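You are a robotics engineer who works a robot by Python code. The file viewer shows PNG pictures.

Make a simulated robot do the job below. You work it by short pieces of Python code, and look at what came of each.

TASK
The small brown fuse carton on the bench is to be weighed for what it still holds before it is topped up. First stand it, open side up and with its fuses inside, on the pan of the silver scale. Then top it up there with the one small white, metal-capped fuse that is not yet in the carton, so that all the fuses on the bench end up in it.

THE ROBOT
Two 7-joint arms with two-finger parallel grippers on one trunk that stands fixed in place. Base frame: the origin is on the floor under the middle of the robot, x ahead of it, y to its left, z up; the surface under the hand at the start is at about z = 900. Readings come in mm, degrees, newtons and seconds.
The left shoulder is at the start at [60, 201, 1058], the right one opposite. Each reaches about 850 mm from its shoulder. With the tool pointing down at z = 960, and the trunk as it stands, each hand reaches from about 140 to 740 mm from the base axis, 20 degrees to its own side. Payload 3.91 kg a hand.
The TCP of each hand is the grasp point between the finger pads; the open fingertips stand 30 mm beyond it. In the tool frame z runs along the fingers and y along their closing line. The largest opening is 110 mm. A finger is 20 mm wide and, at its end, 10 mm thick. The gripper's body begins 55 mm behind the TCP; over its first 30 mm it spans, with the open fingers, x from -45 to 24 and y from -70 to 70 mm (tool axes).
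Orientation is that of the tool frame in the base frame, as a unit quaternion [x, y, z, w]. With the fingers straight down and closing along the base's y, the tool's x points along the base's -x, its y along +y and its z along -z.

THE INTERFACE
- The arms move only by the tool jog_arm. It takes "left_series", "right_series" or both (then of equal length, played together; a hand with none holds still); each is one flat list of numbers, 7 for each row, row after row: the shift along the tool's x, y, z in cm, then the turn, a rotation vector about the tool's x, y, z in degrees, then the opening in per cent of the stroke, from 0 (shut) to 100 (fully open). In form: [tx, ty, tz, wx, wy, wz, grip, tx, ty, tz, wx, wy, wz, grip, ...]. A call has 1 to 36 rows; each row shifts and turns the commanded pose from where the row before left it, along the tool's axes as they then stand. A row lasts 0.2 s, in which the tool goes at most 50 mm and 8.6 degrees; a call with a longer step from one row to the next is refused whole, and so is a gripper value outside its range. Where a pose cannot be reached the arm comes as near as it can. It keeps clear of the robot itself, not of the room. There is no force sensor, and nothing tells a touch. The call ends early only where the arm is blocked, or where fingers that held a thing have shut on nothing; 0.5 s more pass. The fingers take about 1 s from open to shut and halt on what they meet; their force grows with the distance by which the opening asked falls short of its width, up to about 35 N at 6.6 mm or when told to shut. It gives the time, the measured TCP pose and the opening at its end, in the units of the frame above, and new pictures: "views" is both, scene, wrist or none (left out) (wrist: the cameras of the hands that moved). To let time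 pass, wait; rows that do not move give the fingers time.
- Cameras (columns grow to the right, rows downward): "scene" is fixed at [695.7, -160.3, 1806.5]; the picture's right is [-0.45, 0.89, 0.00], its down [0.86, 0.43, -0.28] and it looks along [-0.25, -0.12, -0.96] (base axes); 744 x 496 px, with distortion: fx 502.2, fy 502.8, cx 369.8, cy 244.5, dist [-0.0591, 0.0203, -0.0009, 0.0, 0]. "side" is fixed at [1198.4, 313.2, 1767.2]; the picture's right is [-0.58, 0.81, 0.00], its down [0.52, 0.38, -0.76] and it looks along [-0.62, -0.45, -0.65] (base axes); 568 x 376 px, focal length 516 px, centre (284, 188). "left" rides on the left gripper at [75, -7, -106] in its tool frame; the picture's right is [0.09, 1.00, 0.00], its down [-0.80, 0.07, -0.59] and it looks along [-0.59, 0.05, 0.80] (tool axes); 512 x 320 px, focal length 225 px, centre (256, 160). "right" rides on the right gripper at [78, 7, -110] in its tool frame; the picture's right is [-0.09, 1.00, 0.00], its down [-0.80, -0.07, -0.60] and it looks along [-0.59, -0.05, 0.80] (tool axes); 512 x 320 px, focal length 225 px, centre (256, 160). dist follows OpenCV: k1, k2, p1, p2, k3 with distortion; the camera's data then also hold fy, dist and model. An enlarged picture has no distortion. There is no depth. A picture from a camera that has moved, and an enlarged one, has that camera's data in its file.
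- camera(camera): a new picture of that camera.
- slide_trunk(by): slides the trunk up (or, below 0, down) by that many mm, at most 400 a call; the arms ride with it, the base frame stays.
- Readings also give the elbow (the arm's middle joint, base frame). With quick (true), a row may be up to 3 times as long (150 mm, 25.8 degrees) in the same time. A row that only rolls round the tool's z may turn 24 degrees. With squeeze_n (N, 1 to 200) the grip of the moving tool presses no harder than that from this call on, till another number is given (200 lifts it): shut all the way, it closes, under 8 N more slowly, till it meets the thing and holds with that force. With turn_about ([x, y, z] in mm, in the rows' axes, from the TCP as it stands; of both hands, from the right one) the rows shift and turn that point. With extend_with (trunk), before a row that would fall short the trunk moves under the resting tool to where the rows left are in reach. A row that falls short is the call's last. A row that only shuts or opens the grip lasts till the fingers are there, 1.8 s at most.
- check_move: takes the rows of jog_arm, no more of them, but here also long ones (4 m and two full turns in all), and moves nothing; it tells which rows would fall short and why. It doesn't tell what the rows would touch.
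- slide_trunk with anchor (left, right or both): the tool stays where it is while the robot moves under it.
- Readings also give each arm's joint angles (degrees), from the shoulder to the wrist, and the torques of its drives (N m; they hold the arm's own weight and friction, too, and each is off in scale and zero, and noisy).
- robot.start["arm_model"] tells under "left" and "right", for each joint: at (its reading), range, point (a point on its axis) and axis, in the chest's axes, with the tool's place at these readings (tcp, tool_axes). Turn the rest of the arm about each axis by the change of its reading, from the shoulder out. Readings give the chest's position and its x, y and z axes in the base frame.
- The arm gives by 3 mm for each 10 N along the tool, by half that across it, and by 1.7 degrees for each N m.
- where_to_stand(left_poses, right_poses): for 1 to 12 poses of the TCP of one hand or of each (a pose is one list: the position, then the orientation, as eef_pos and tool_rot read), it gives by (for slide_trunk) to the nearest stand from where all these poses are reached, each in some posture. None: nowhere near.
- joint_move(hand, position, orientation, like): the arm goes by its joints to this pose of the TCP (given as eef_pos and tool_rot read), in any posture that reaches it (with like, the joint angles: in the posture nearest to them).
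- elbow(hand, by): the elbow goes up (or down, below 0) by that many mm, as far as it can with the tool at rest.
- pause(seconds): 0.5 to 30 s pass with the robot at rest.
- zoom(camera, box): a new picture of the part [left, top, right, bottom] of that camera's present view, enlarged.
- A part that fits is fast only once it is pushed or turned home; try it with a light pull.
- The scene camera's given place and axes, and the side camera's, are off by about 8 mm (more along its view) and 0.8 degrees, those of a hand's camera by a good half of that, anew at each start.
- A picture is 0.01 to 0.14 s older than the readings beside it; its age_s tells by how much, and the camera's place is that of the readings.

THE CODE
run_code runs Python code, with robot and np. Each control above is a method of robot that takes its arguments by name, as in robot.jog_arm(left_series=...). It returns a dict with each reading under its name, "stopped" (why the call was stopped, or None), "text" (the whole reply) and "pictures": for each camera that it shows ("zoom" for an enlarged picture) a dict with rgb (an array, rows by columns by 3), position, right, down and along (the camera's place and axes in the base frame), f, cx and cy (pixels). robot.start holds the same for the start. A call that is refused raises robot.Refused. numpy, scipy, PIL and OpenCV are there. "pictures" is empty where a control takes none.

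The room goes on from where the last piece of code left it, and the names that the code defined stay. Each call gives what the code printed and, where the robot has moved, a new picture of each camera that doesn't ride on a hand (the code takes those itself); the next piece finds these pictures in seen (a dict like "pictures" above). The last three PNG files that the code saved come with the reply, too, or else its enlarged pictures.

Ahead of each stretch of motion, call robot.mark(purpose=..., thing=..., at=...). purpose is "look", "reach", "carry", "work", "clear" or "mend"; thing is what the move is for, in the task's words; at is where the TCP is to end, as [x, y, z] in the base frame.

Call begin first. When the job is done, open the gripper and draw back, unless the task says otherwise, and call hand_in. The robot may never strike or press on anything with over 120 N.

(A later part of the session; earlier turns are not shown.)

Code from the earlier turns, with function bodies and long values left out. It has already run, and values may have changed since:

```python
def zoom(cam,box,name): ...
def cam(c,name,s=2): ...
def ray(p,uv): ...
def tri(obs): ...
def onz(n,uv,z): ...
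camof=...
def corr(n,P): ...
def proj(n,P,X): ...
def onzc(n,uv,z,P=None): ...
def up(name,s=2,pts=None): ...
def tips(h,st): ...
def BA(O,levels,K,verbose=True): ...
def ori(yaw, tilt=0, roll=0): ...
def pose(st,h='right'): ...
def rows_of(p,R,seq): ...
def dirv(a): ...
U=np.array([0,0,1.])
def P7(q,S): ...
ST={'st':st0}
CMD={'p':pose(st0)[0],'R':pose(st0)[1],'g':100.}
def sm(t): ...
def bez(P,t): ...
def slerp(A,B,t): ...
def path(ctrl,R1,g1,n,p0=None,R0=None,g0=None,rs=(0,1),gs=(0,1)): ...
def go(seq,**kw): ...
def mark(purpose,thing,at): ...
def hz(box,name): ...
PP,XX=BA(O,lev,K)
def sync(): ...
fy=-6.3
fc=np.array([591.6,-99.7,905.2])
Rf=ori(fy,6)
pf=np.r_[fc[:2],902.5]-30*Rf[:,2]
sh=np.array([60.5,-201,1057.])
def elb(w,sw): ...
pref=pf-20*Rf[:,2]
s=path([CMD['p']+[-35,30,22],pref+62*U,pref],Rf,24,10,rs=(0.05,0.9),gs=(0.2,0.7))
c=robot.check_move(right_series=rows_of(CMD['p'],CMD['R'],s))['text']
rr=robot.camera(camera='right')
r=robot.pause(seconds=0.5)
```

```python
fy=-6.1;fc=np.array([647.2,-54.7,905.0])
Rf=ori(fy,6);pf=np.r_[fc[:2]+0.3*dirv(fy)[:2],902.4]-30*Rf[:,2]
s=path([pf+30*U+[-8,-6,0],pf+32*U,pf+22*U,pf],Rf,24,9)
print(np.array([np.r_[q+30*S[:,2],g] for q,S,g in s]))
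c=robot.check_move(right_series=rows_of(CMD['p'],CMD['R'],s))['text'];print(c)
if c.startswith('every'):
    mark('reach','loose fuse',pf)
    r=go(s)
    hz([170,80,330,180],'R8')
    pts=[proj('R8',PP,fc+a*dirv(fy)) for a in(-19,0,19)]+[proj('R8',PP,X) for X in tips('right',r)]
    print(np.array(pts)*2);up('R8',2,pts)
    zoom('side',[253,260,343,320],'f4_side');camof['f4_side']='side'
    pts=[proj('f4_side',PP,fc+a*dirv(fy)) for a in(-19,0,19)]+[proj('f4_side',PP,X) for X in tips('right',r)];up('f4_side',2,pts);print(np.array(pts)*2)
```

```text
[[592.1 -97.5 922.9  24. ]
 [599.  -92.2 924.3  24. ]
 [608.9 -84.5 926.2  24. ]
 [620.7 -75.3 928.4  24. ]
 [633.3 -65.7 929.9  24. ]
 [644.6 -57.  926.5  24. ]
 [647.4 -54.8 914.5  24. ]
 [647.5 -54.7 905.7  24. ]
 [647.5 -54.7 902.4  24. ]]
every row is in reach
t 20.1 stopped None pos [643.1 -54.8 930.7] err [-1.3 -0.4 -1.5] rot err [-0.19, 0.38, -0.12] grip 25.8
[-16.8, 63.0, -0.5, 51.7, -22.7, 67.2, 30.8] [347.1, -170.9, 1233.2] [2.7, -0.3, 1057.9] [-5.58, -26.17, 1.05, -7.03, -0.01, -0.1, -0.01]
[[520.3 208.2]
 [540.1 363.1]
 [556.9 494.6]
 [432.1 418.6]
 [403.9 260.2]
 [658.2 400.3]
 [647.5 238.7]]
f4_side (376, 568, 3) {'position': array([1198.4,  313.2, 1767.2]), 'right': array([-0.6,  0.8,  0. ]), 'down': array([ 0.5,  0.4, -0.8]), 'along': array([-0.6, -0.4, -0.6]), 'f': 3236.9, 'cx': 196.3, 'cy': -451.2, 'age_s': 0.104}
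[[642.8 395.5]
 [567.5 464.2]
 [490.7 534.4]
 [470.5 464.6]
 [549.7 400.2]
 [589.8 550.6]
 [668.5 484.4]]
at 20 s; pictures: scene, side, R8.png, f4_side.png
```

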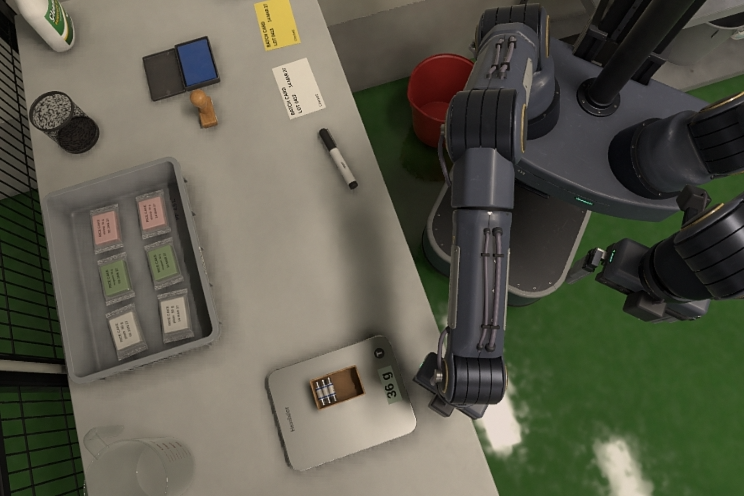

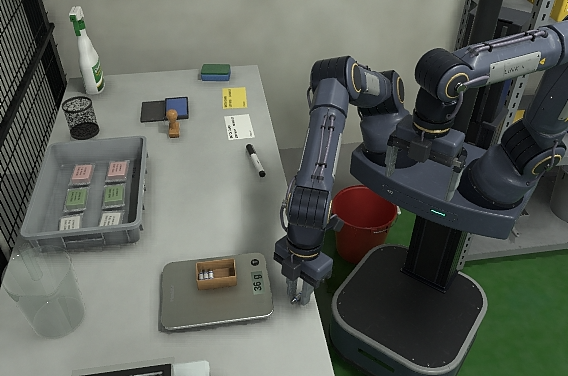

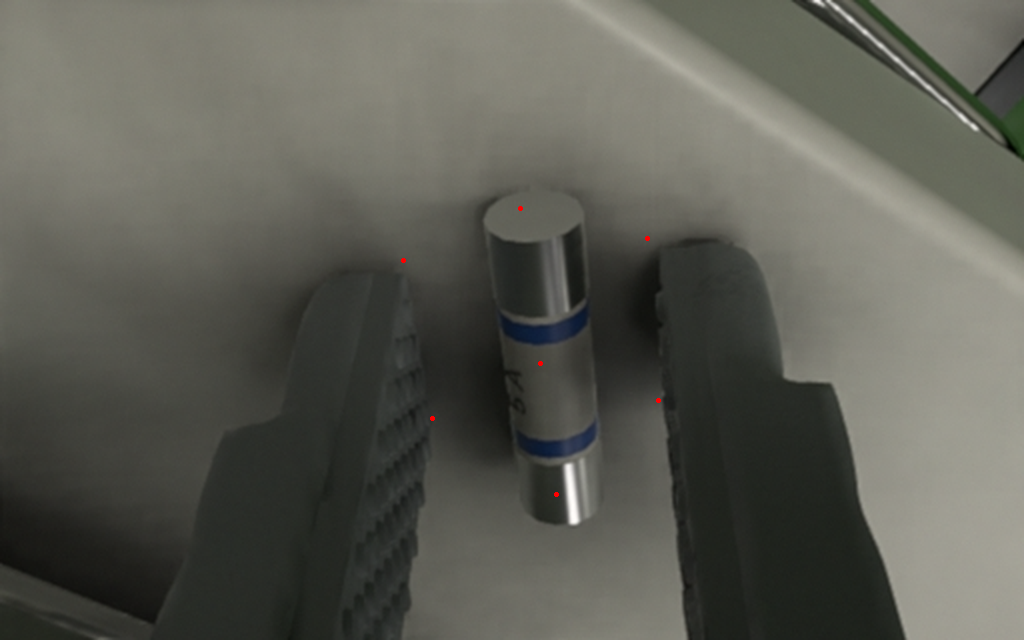

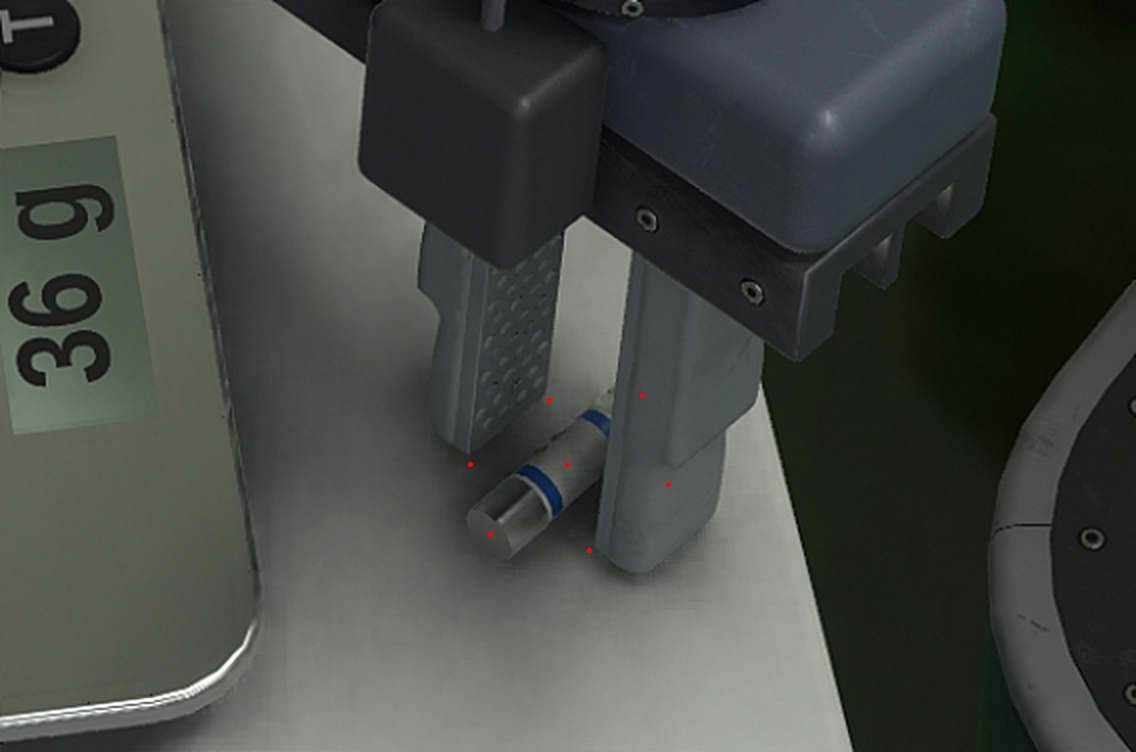

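```python
r=go([(CMD['p'],CMD['R'],0.)],squeeze_n=10);stf=r
hz([170,80,330,180],'R9');up('R9')
zoom('scene',[285,345,385,412],'p_scene');zoom('side',[182,245,282,311],'p_side');up('p_side')
```

```text
t 21.7 stopped None pos [643.2 -54.9 930.8] err [-1.2 -0.5 -1.4] rot err [0.01, -0.09, -0.13] grip 9.3
[-16.9, 62.8, -0.7, 52.0, -22.8, 66.9, 30.9] [346.6, -174.0, 1231.9] [2.5, -0.4, 1058.0] [-5.04, -23.41, 1.08, -6.88, -0.04, -0.08, -0.02]
p_scene (500, 744, 3) {'position': array([ 695.7, -160.3, 1806.5]), 'right': array([-0.4,  0.9,  0. ]), 'down': array([ 0.9,  0.4, -0.3]), 'along': array([-0.2, -0.1, -1. ]), 'f': 3689.0, 'cx': 630.1, 'cy': -739.7, 'age_s': 0.118}
p_side (376, 568, 3) {'position': array([1198.4,  313.2, 1767.2]), 'right': array([-0.6,  0.8,  0. ]), 'down': array([ 0.5,  0.4, -0.8]), 'along': array([-0.6, -0.4, -0.6]), 'f': 2933.9, 'cx': 579.4, 'cy': -323.2, 'age_s': 0.109}
at 22 s; pictures: scene, side, R9.png, p_scene.png, p_side.png
```

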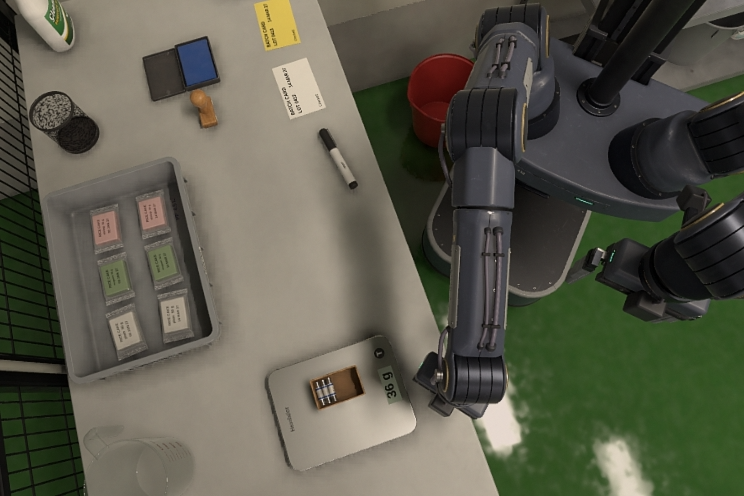

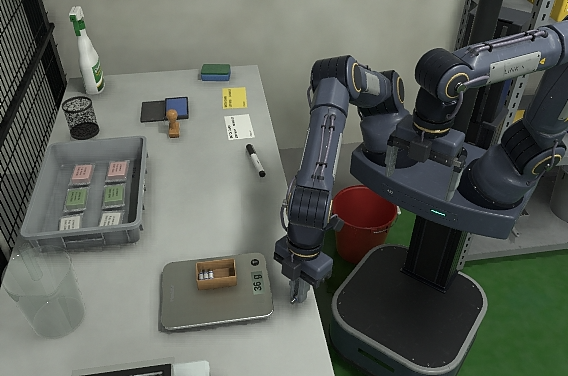

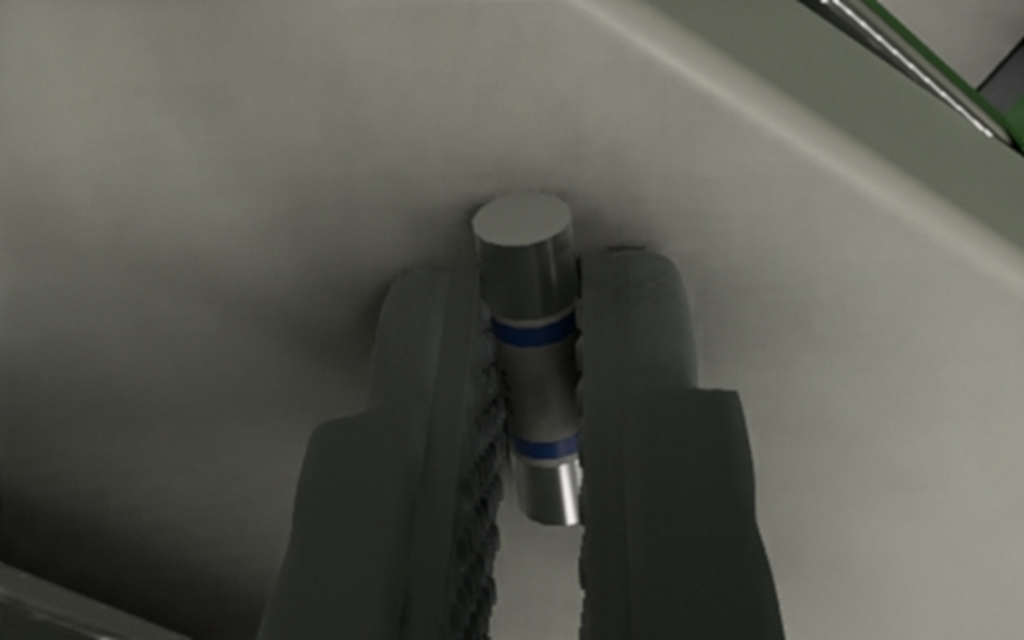

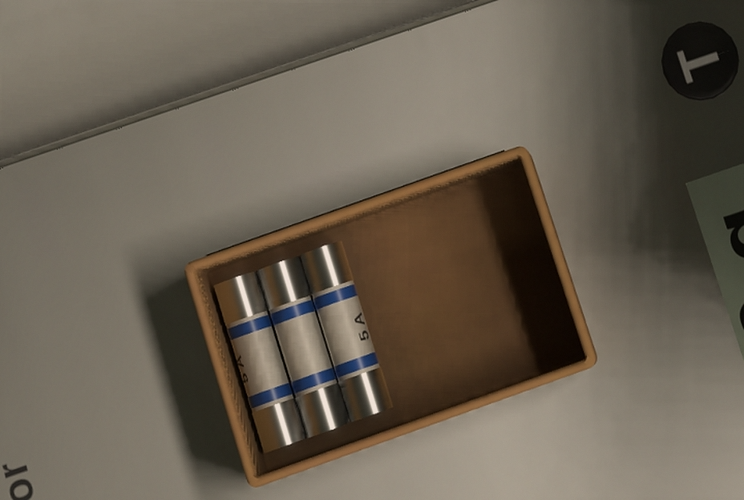

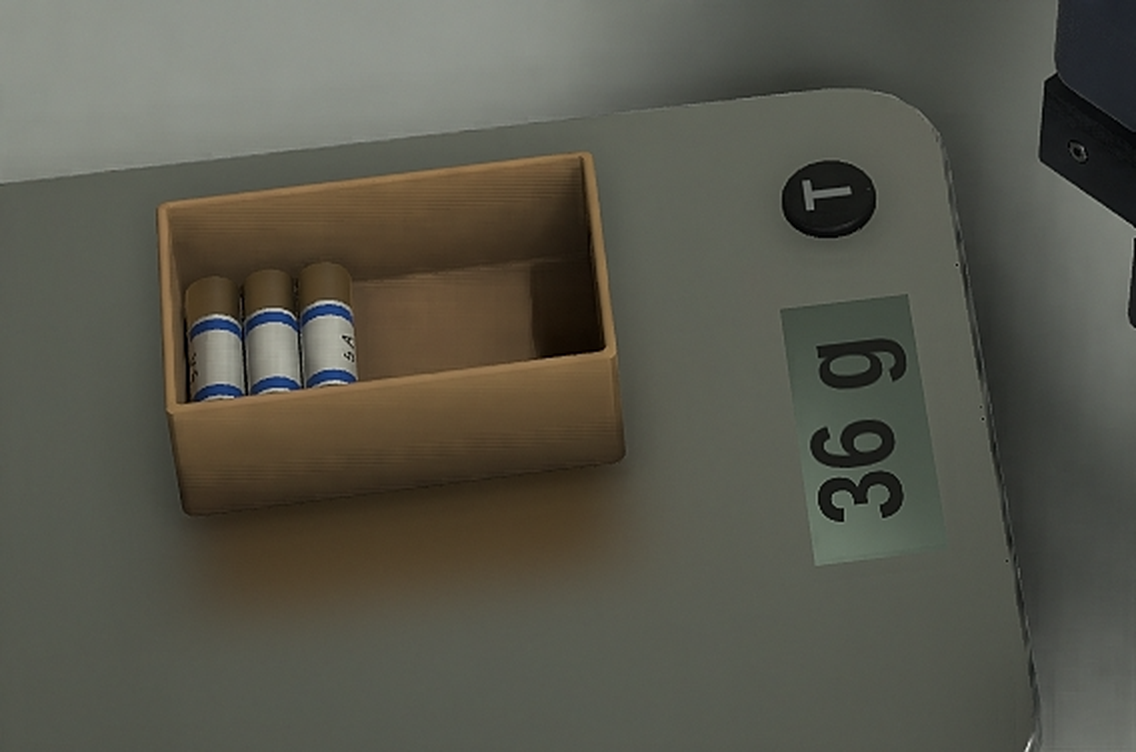

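```python
C2={'A':[('p_scene',(527,144)),('p_side',(296.5,75.5)),('R4',(146.5,128))],
'B':[('p_scene',(599,366)),('p_side',(308,178.5)),('R4',(309.5,111.5))],
'C':[('p_scene',(250,489)),('p_side',(83.5,206.5)),('R4',(307.5,265.5))],
'D':[('p_scene',(183,263)),('p_side',(78,102)),('R4',(196,274.5))]}
E={}
for k,o in C2.items():
    v=np.array([onzc(n,uv,947.4) for n,uv in o]);print(k,v[:,:2].ravel());E[k]=v.mean(0)
c2=np.mean(list(E.values()),0);d=E['C']+E['D']-E['A']-E['B'];y2=np.degrees(np.arctan2(d[1],d[0]));print(c2,y2,np.linalg.norm(d)/2,np.linalg.norm(E['A']-E['B']))
u=dirv(y2);v=dirv(y2+90)
def uvw(X): return np.array([(X-c2)@u,(X-c2)@v,X[2]])
for nm,uv,z in [('inA',(520,156),947.4),('inB',(586,359),947.4),('inC',(259,476),947.4),('inD',(196,271),947.4),('f3a',(343,240),924.5),('f3b',(393,407),924.5),('f1a',(214,284),924.5),('f1b',(263,452),924.5)]: print(nm,uvw(onzc('p_scene',uv,z)))
pm,Rm=pose(stf)
e1=onzc('R9',(261,109.5),905);print('near end in tool',Rm.T@(e1-pm),'centre',Rm.T@(fc-pm),'cmd',CMD['R'].T@(fc-CMD['p']))
```

```text
A [ 669.6 -203.   670.8 -202.2  671.6 -203.7]
B [ 704.8 -167.5  705.8 -167.3  706.4 -168.2]
C [ 761.4 -223.9  762.4 -223.   762.8 -223.4]
D [ 726.2 -259.4  727.9 -258.3  728.3 -258.8]
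[ 716.5 -213.2  947.4] -44.57837023811699 79.538314027483 49.72090947751796
inA [-38.3 -23.7 947.4]
inB [-38.2  22.  947.4]
inC [ 36.9  22.  947.4]
inD [ 37.1 -23.6 947.4]
f3a [  6.  -20.1 924.5]
f3b [  6.5  18.  924.5]
f1a [ 36.6 -20.4 924.5]
f1b [ 37.   17.7 924.5]
near end in tool [16.9 -1.  24.1] centre [-1.2  0.6 26.1] cmd [ 0.   0.  27.4]
at 22 s; pictures: none, as the robot has not moved
```

```python
ft=np.array([-1.2,0,26.8])
Rd=ori(y2+90,7.5);tgt=np.r_[c2[:2],926.3]-15.0*u;pd=tgt-Rd@ft
hov=pd+33*U
print(pd,np.linalg.norm(hov-205*Rd[:,2]-sh))
s=path([CMD['p']+75*U,CMD['p']+80*U+[10,-30,0],hov+24*U,hov],Rd,0,14,rs=(0.12,0.9))
print(np.array([np.r_[uvw(q+S@ft),np.linalg.norm(q-205*S[:,2]-sh)] for q,S,g in s]))
c=robot.check_move(right_series=rows_of(CMD['p'],CMD['R'],s+[(pd,Rd,0)]))['text'];print(c)
if c.startswith('every'):
    mark('carry','loose fuse',pd)
    r=go(s)
    hz([150,60,370,197],'R10')
    pts=[proj('R10',PP,X) for X in E.values()]+[proj('R10',PP,X) for X in tips('right',r)];print(np.array(pts)*2);up('R10',2,pts)
    zoom('side',[182,245,282,311],'h_side');camof['h_side']='side'
    pm,Rm=pose(r);pts=[proj('h_side',PP,pm+Rm@ft+a*v) for a in (-19,19)]+[proj('h_side',PP,X) for X in tips('right',r)];print(np.array(pts)*2);up('h_side',2,pts)
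```

```text
[ 702.5 -206.   952.7] 637.5120769998256
[[-159.7   65.   908.8  587.7]
 [-159.4   64.8  917.6  589. ]
 [-158.    64.3  930.9  590.9]
 [-153.5   62.2  947.1  593.6]
 [-142.4   57.2  962.4  597.5]
 [-125.1   49.4  972.3  602.1]
 [-105.3   40.5  977.1  607.3]
 [ -85.1   31.5  978.6  613.2]
 [ -65.7   22.7  978.1  619.7]
 [ -48.    14.8  975.9  626.3]
 [ -33.     8.   972.5  632.2]
 [ -21.7    3.   967.9  636.4]
 [ -15.7    0.3  962.3  637.8]
 [ -15.     0.   959.3  637.5]]
every row is in reach
t 25.2 stopped None pos [ 702.4 -206.3  985.7] err [-0.1 -0.3 -0. ] rot err [0.02, 0.05, 0.05] grip 9.2
[-0.1, 66.4, 10.0, 24.4, -24.2, 85.3, -41.5] [368.4, -249.1, 1186.1] [2.9, -0.8, 1057.9] [-6.4, -27.86, 1.01, -6.7, 0.12, -0.06, 0.04]
[[649.6 161.7]
 [648.3 427.2]
 [197.4 462.5]
 [ 95.5 214.9]
 [466.7 407.7]
 [450.9 292.8]
 [525.3 403. ]
 [513.9 287.3]]
h_side (376, 568, 3) {'position': array([1198.4,  313.2, 1767.2]), 'right': array([-0.6,  0.8,  0. ]), 'down': array([ 0.5,  0.4, -0.8]), 'along': array([-0.6, -0.4, -0.6]), 'f': 2933.9, 'cx': 579.4, 'cy': -323.2, 'age_s': 0.121}
[[452.7 143.5]
 [468.4 302.4]
 [439.2 271. ]
 [432.5 197.7]
 [490.8 264.7]
 [483.3 191.6]]
at 25 s; pictures: scene, side, R10.png, h_side.png
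```

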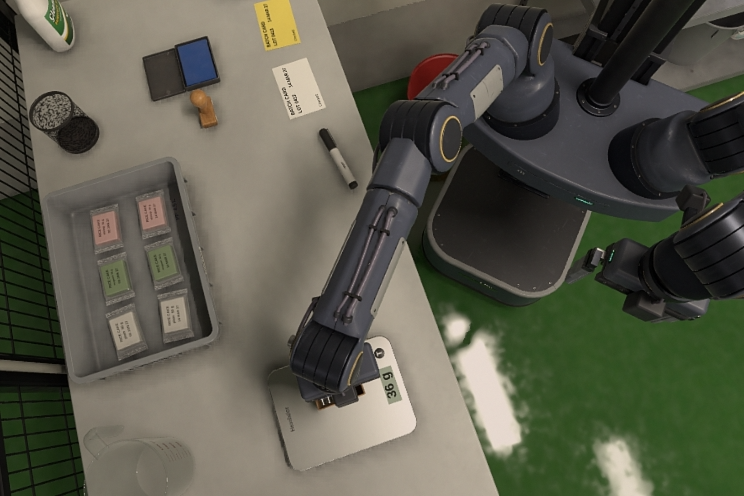

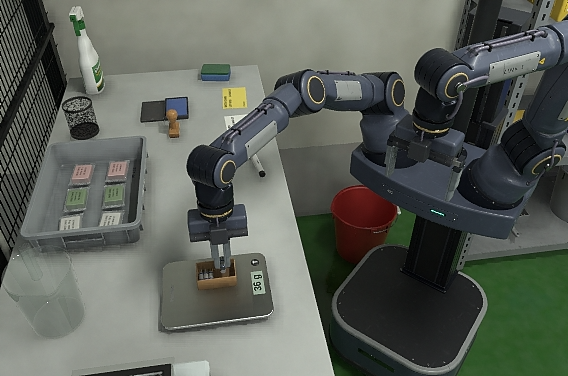

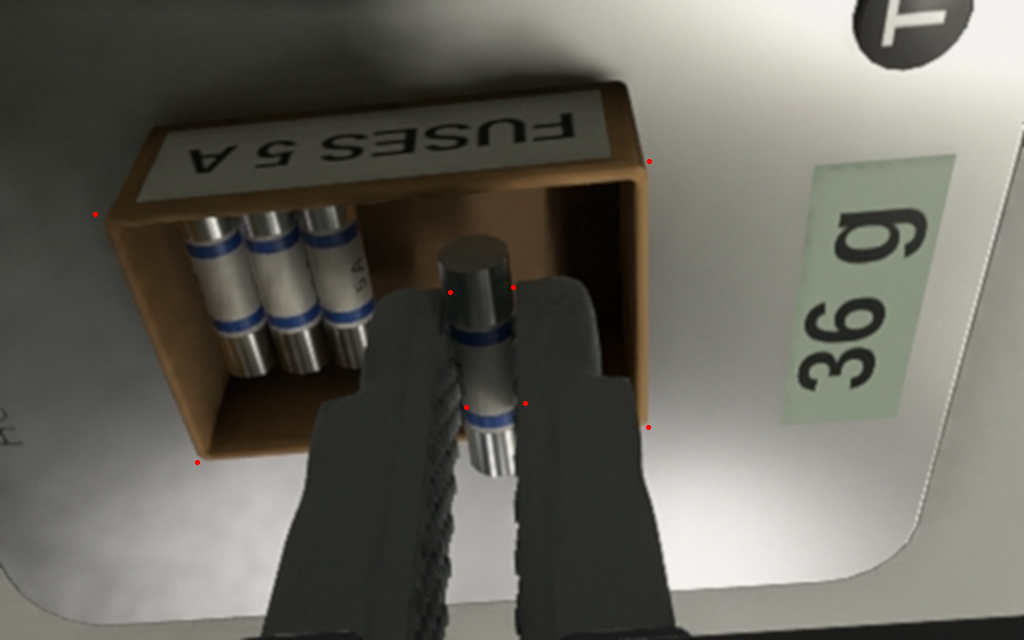

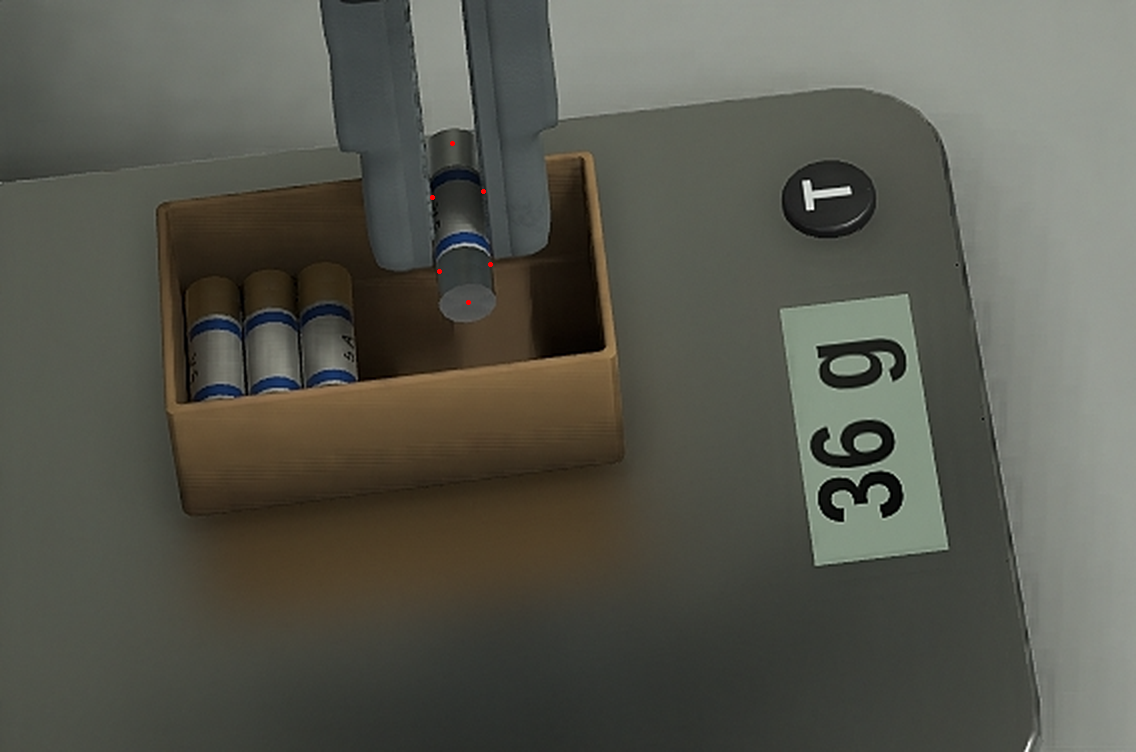

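```python
a=uvw(onzc('R10',(237,129.5),959));b=uvw(onzc('h_side',(234,151),959.7));print(a,b)
if abs(a[1]+b[1])/2<1.5:
    r=go(path([pd],Rd,0,6))
    hz([150,60,370,197],'R11');up('R11')
    zoom('side',[182,245,282,311],'h_side');up('h_side')
```

```text
[-14.6 -19.1 959. ] [-14.9  18.9 959.7]
t 26.6 stopped None pos [ 702.8 -206.9  954.5] err [ 0.3 -0.9  1.8] rot err [0.02, 0.05, 0.05] grip 9.2
[1.1, 66.9, 9.7, 29.0, -24.2, 80.3, -40.8] [369.6, -248.2, 1180.5] [2.7, -0.7, 1058.0] [-5.92, -24.78, 0.86, -6.29, 0.06, -0.19, 0.0]
h_side (376, 568, 3) {'position': array([1198.4,  313.2, 1767.2]), 'right': array([-0.6,  0.8,  0. ]), 'down': array([ 0.5,  0.4, -0.8]), 'along': array([-0.6, -0.4, -0.6]), 'f': 2933.9, 'cx': 579.4, 'cy': -323.2, 'age_s': 0.092}
at 27 s; pictures: scene, side, R11.png, h_side.png
```

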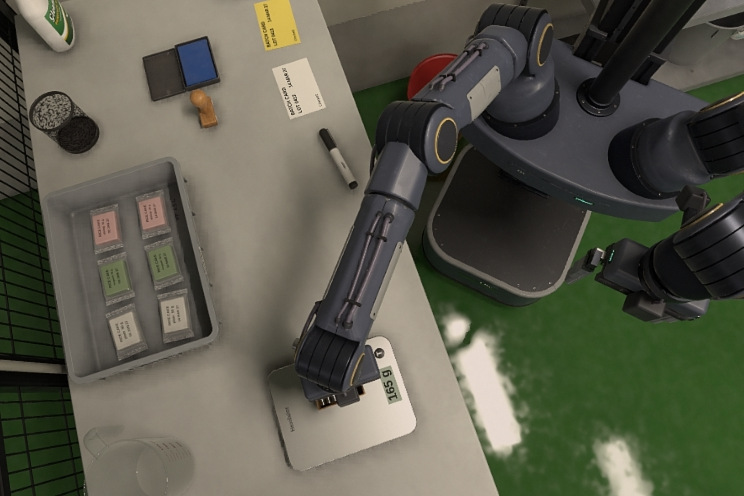

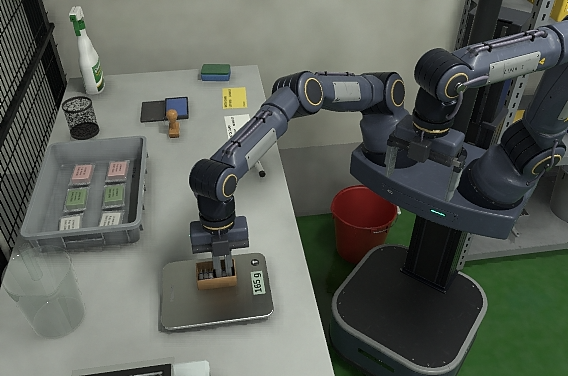

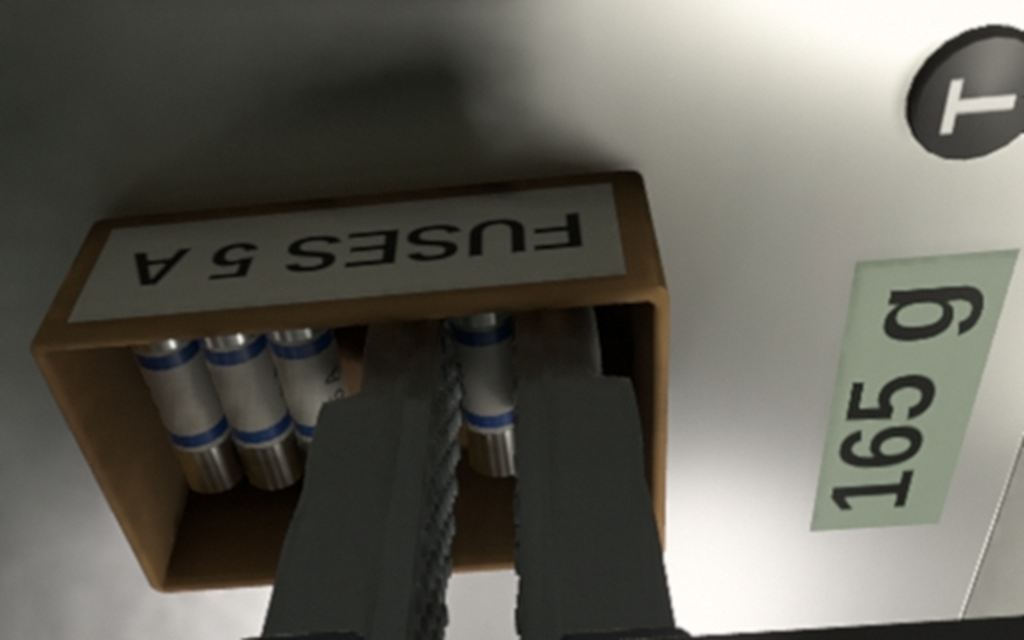

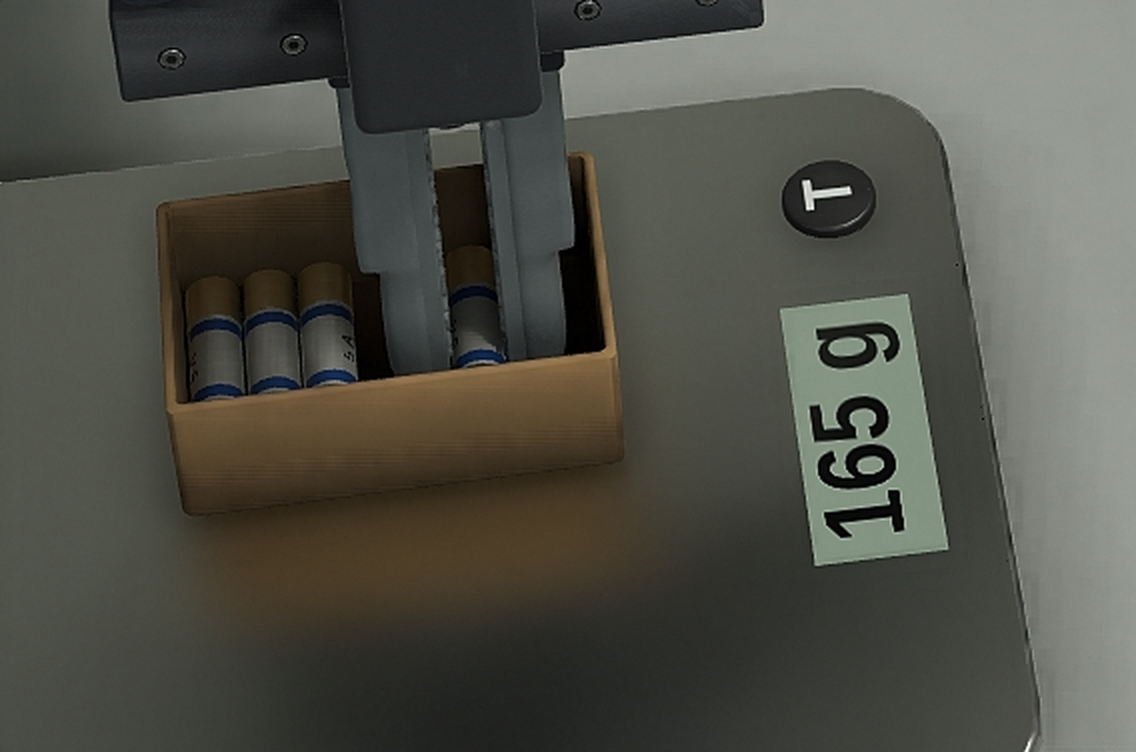

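```python
end=np.array([590.,-245,1060]);up_=-Rd[:,2]
s=[(pd,Rd,14.)]+[(pd+h*up_,Rd,14.) for h in (3,11,22,35)]
P=[pd+35*up_,pd+80*up_,end]
for t,g in zip((0.17,0.36,0.55,0.72,0.86,0.96,1.0),(14,25,45,65,85,100,100)): s.append((bez(P,t),Rd,float(g)))
print(np.array([np.r_[uvw(q+30*S[:,2]),g,np.linalg.norm(q-205*S[:,2]-sh)] for q,S,g in s]))
c=robot.check_move(right_series=rows_of(CMD['p'],CMD['R'],s))['text'];print(c)
if c.startswith('every'):
    mark('clear','loose fuse',end)
    r=go(s)
    zoom('scene',[290,335,430,429],'e_scene');zoom('side',[182,245,282,311],'e_side')
```

```text
[[ -15.    -0.8  923.    14.   631.5]
 [ -15.    -1.2  925.9   14.   631.7]
 [ -15.    -2.2  933.9   14.   632.4]
 [ -15.    -3.6  944.8   14.   633.4]
 [ -15.    -5.3  957.7   14.   634.9]
 [ -16.5  -10.   972.4   14.   634. ]
 [ -21.8  -21.3  987.6   25.   626.7]
 [ -31.   -39.2 1001.7   45.   612.6]
 [ -42.4  -60.7 1013.3   65.   594.6]
 [ -54.   -82.3 1022.1   85.   576.1]
 [ -63.7  -99.9 1028.   100.   560.9]
 [ -67.8 -107.5 1030.3  100.   554.4]]
every row is in reach
t 30.0 stopped None pos [ 590.3 -246.7 1060.4] err [ 0.3 -1.7  0.4] rot err [-0.01, -0.21, 0.01] grip 109.6
[5.7, 36.8, 12.6, 63.8, -23.0, 76.5, -37.4] [262.7, -311.6, 1305.4] [1.5, -0.8, 1058.9] [-4.25, -21.84, 2.04, -6.76, 0.15, -0.11, -0.01]
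e_scene (500, 744, 3) {'position': array([ 695.7, -160.3, 1806.5]), 'right': array([-0.4,  0.9,  0. ]), 'down': array([ 0.9,  0.4, -0.3]), 'along': array([-0.2, -0.1, -1. ]), 'f': 2629.8, 'cx': 423.9, 'cy': -474.7, 'age_s': 0.113}
e_side (376, 568, 3) {'position': array([1198.4,  313.2, 1767.2]), 'right': array([-0.6,  0.8,  0. ]), 'down': array([ 0.5,  0.4, -0.8]), 'along': array([-0.6, -0.4, -0.6]), 'f': 2933.9, 'cx': 579.4, 'cy': -323.2, 'age_s': 0.104}
at 30 s; pictures: scene, side, e_scene.png, e_side.png
```

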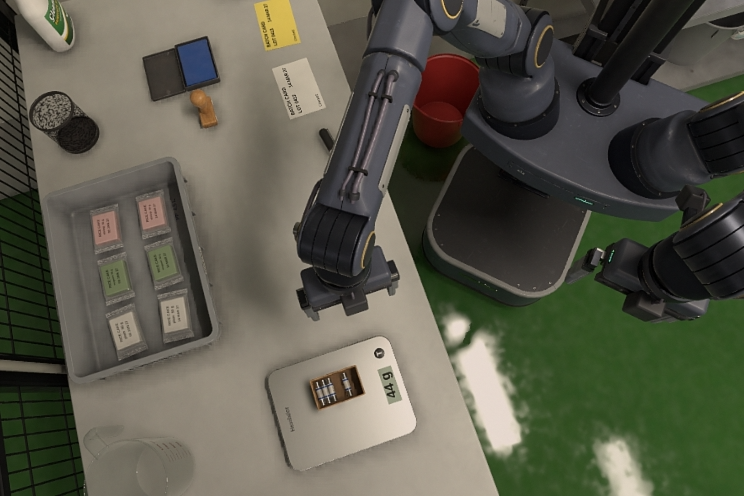

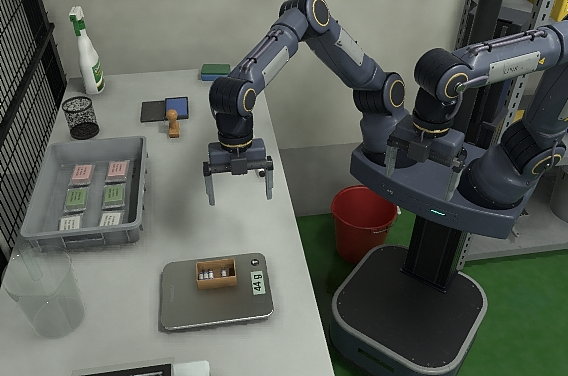

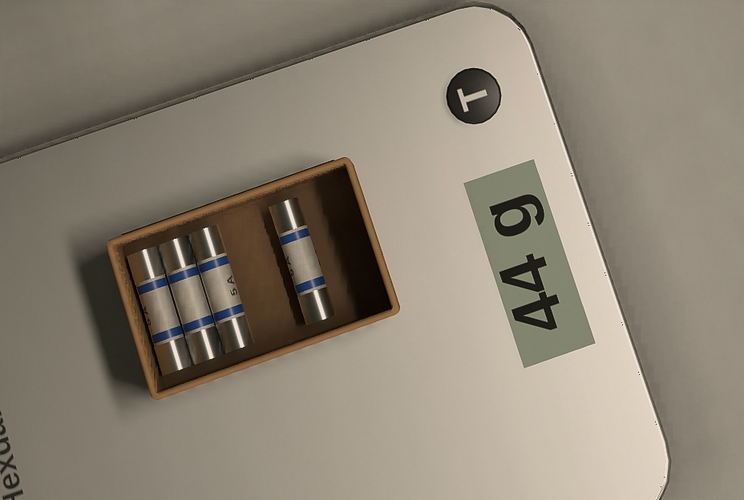

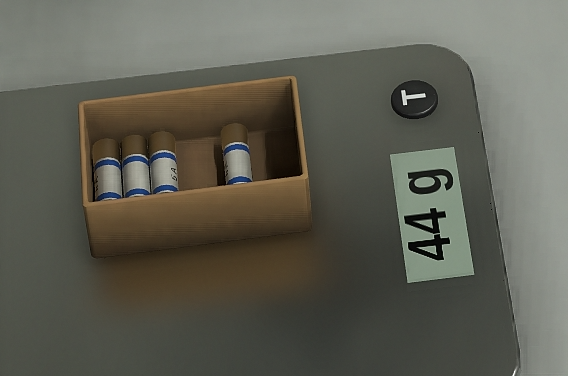

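Request:
hand_in()

```text
Handed in.
```

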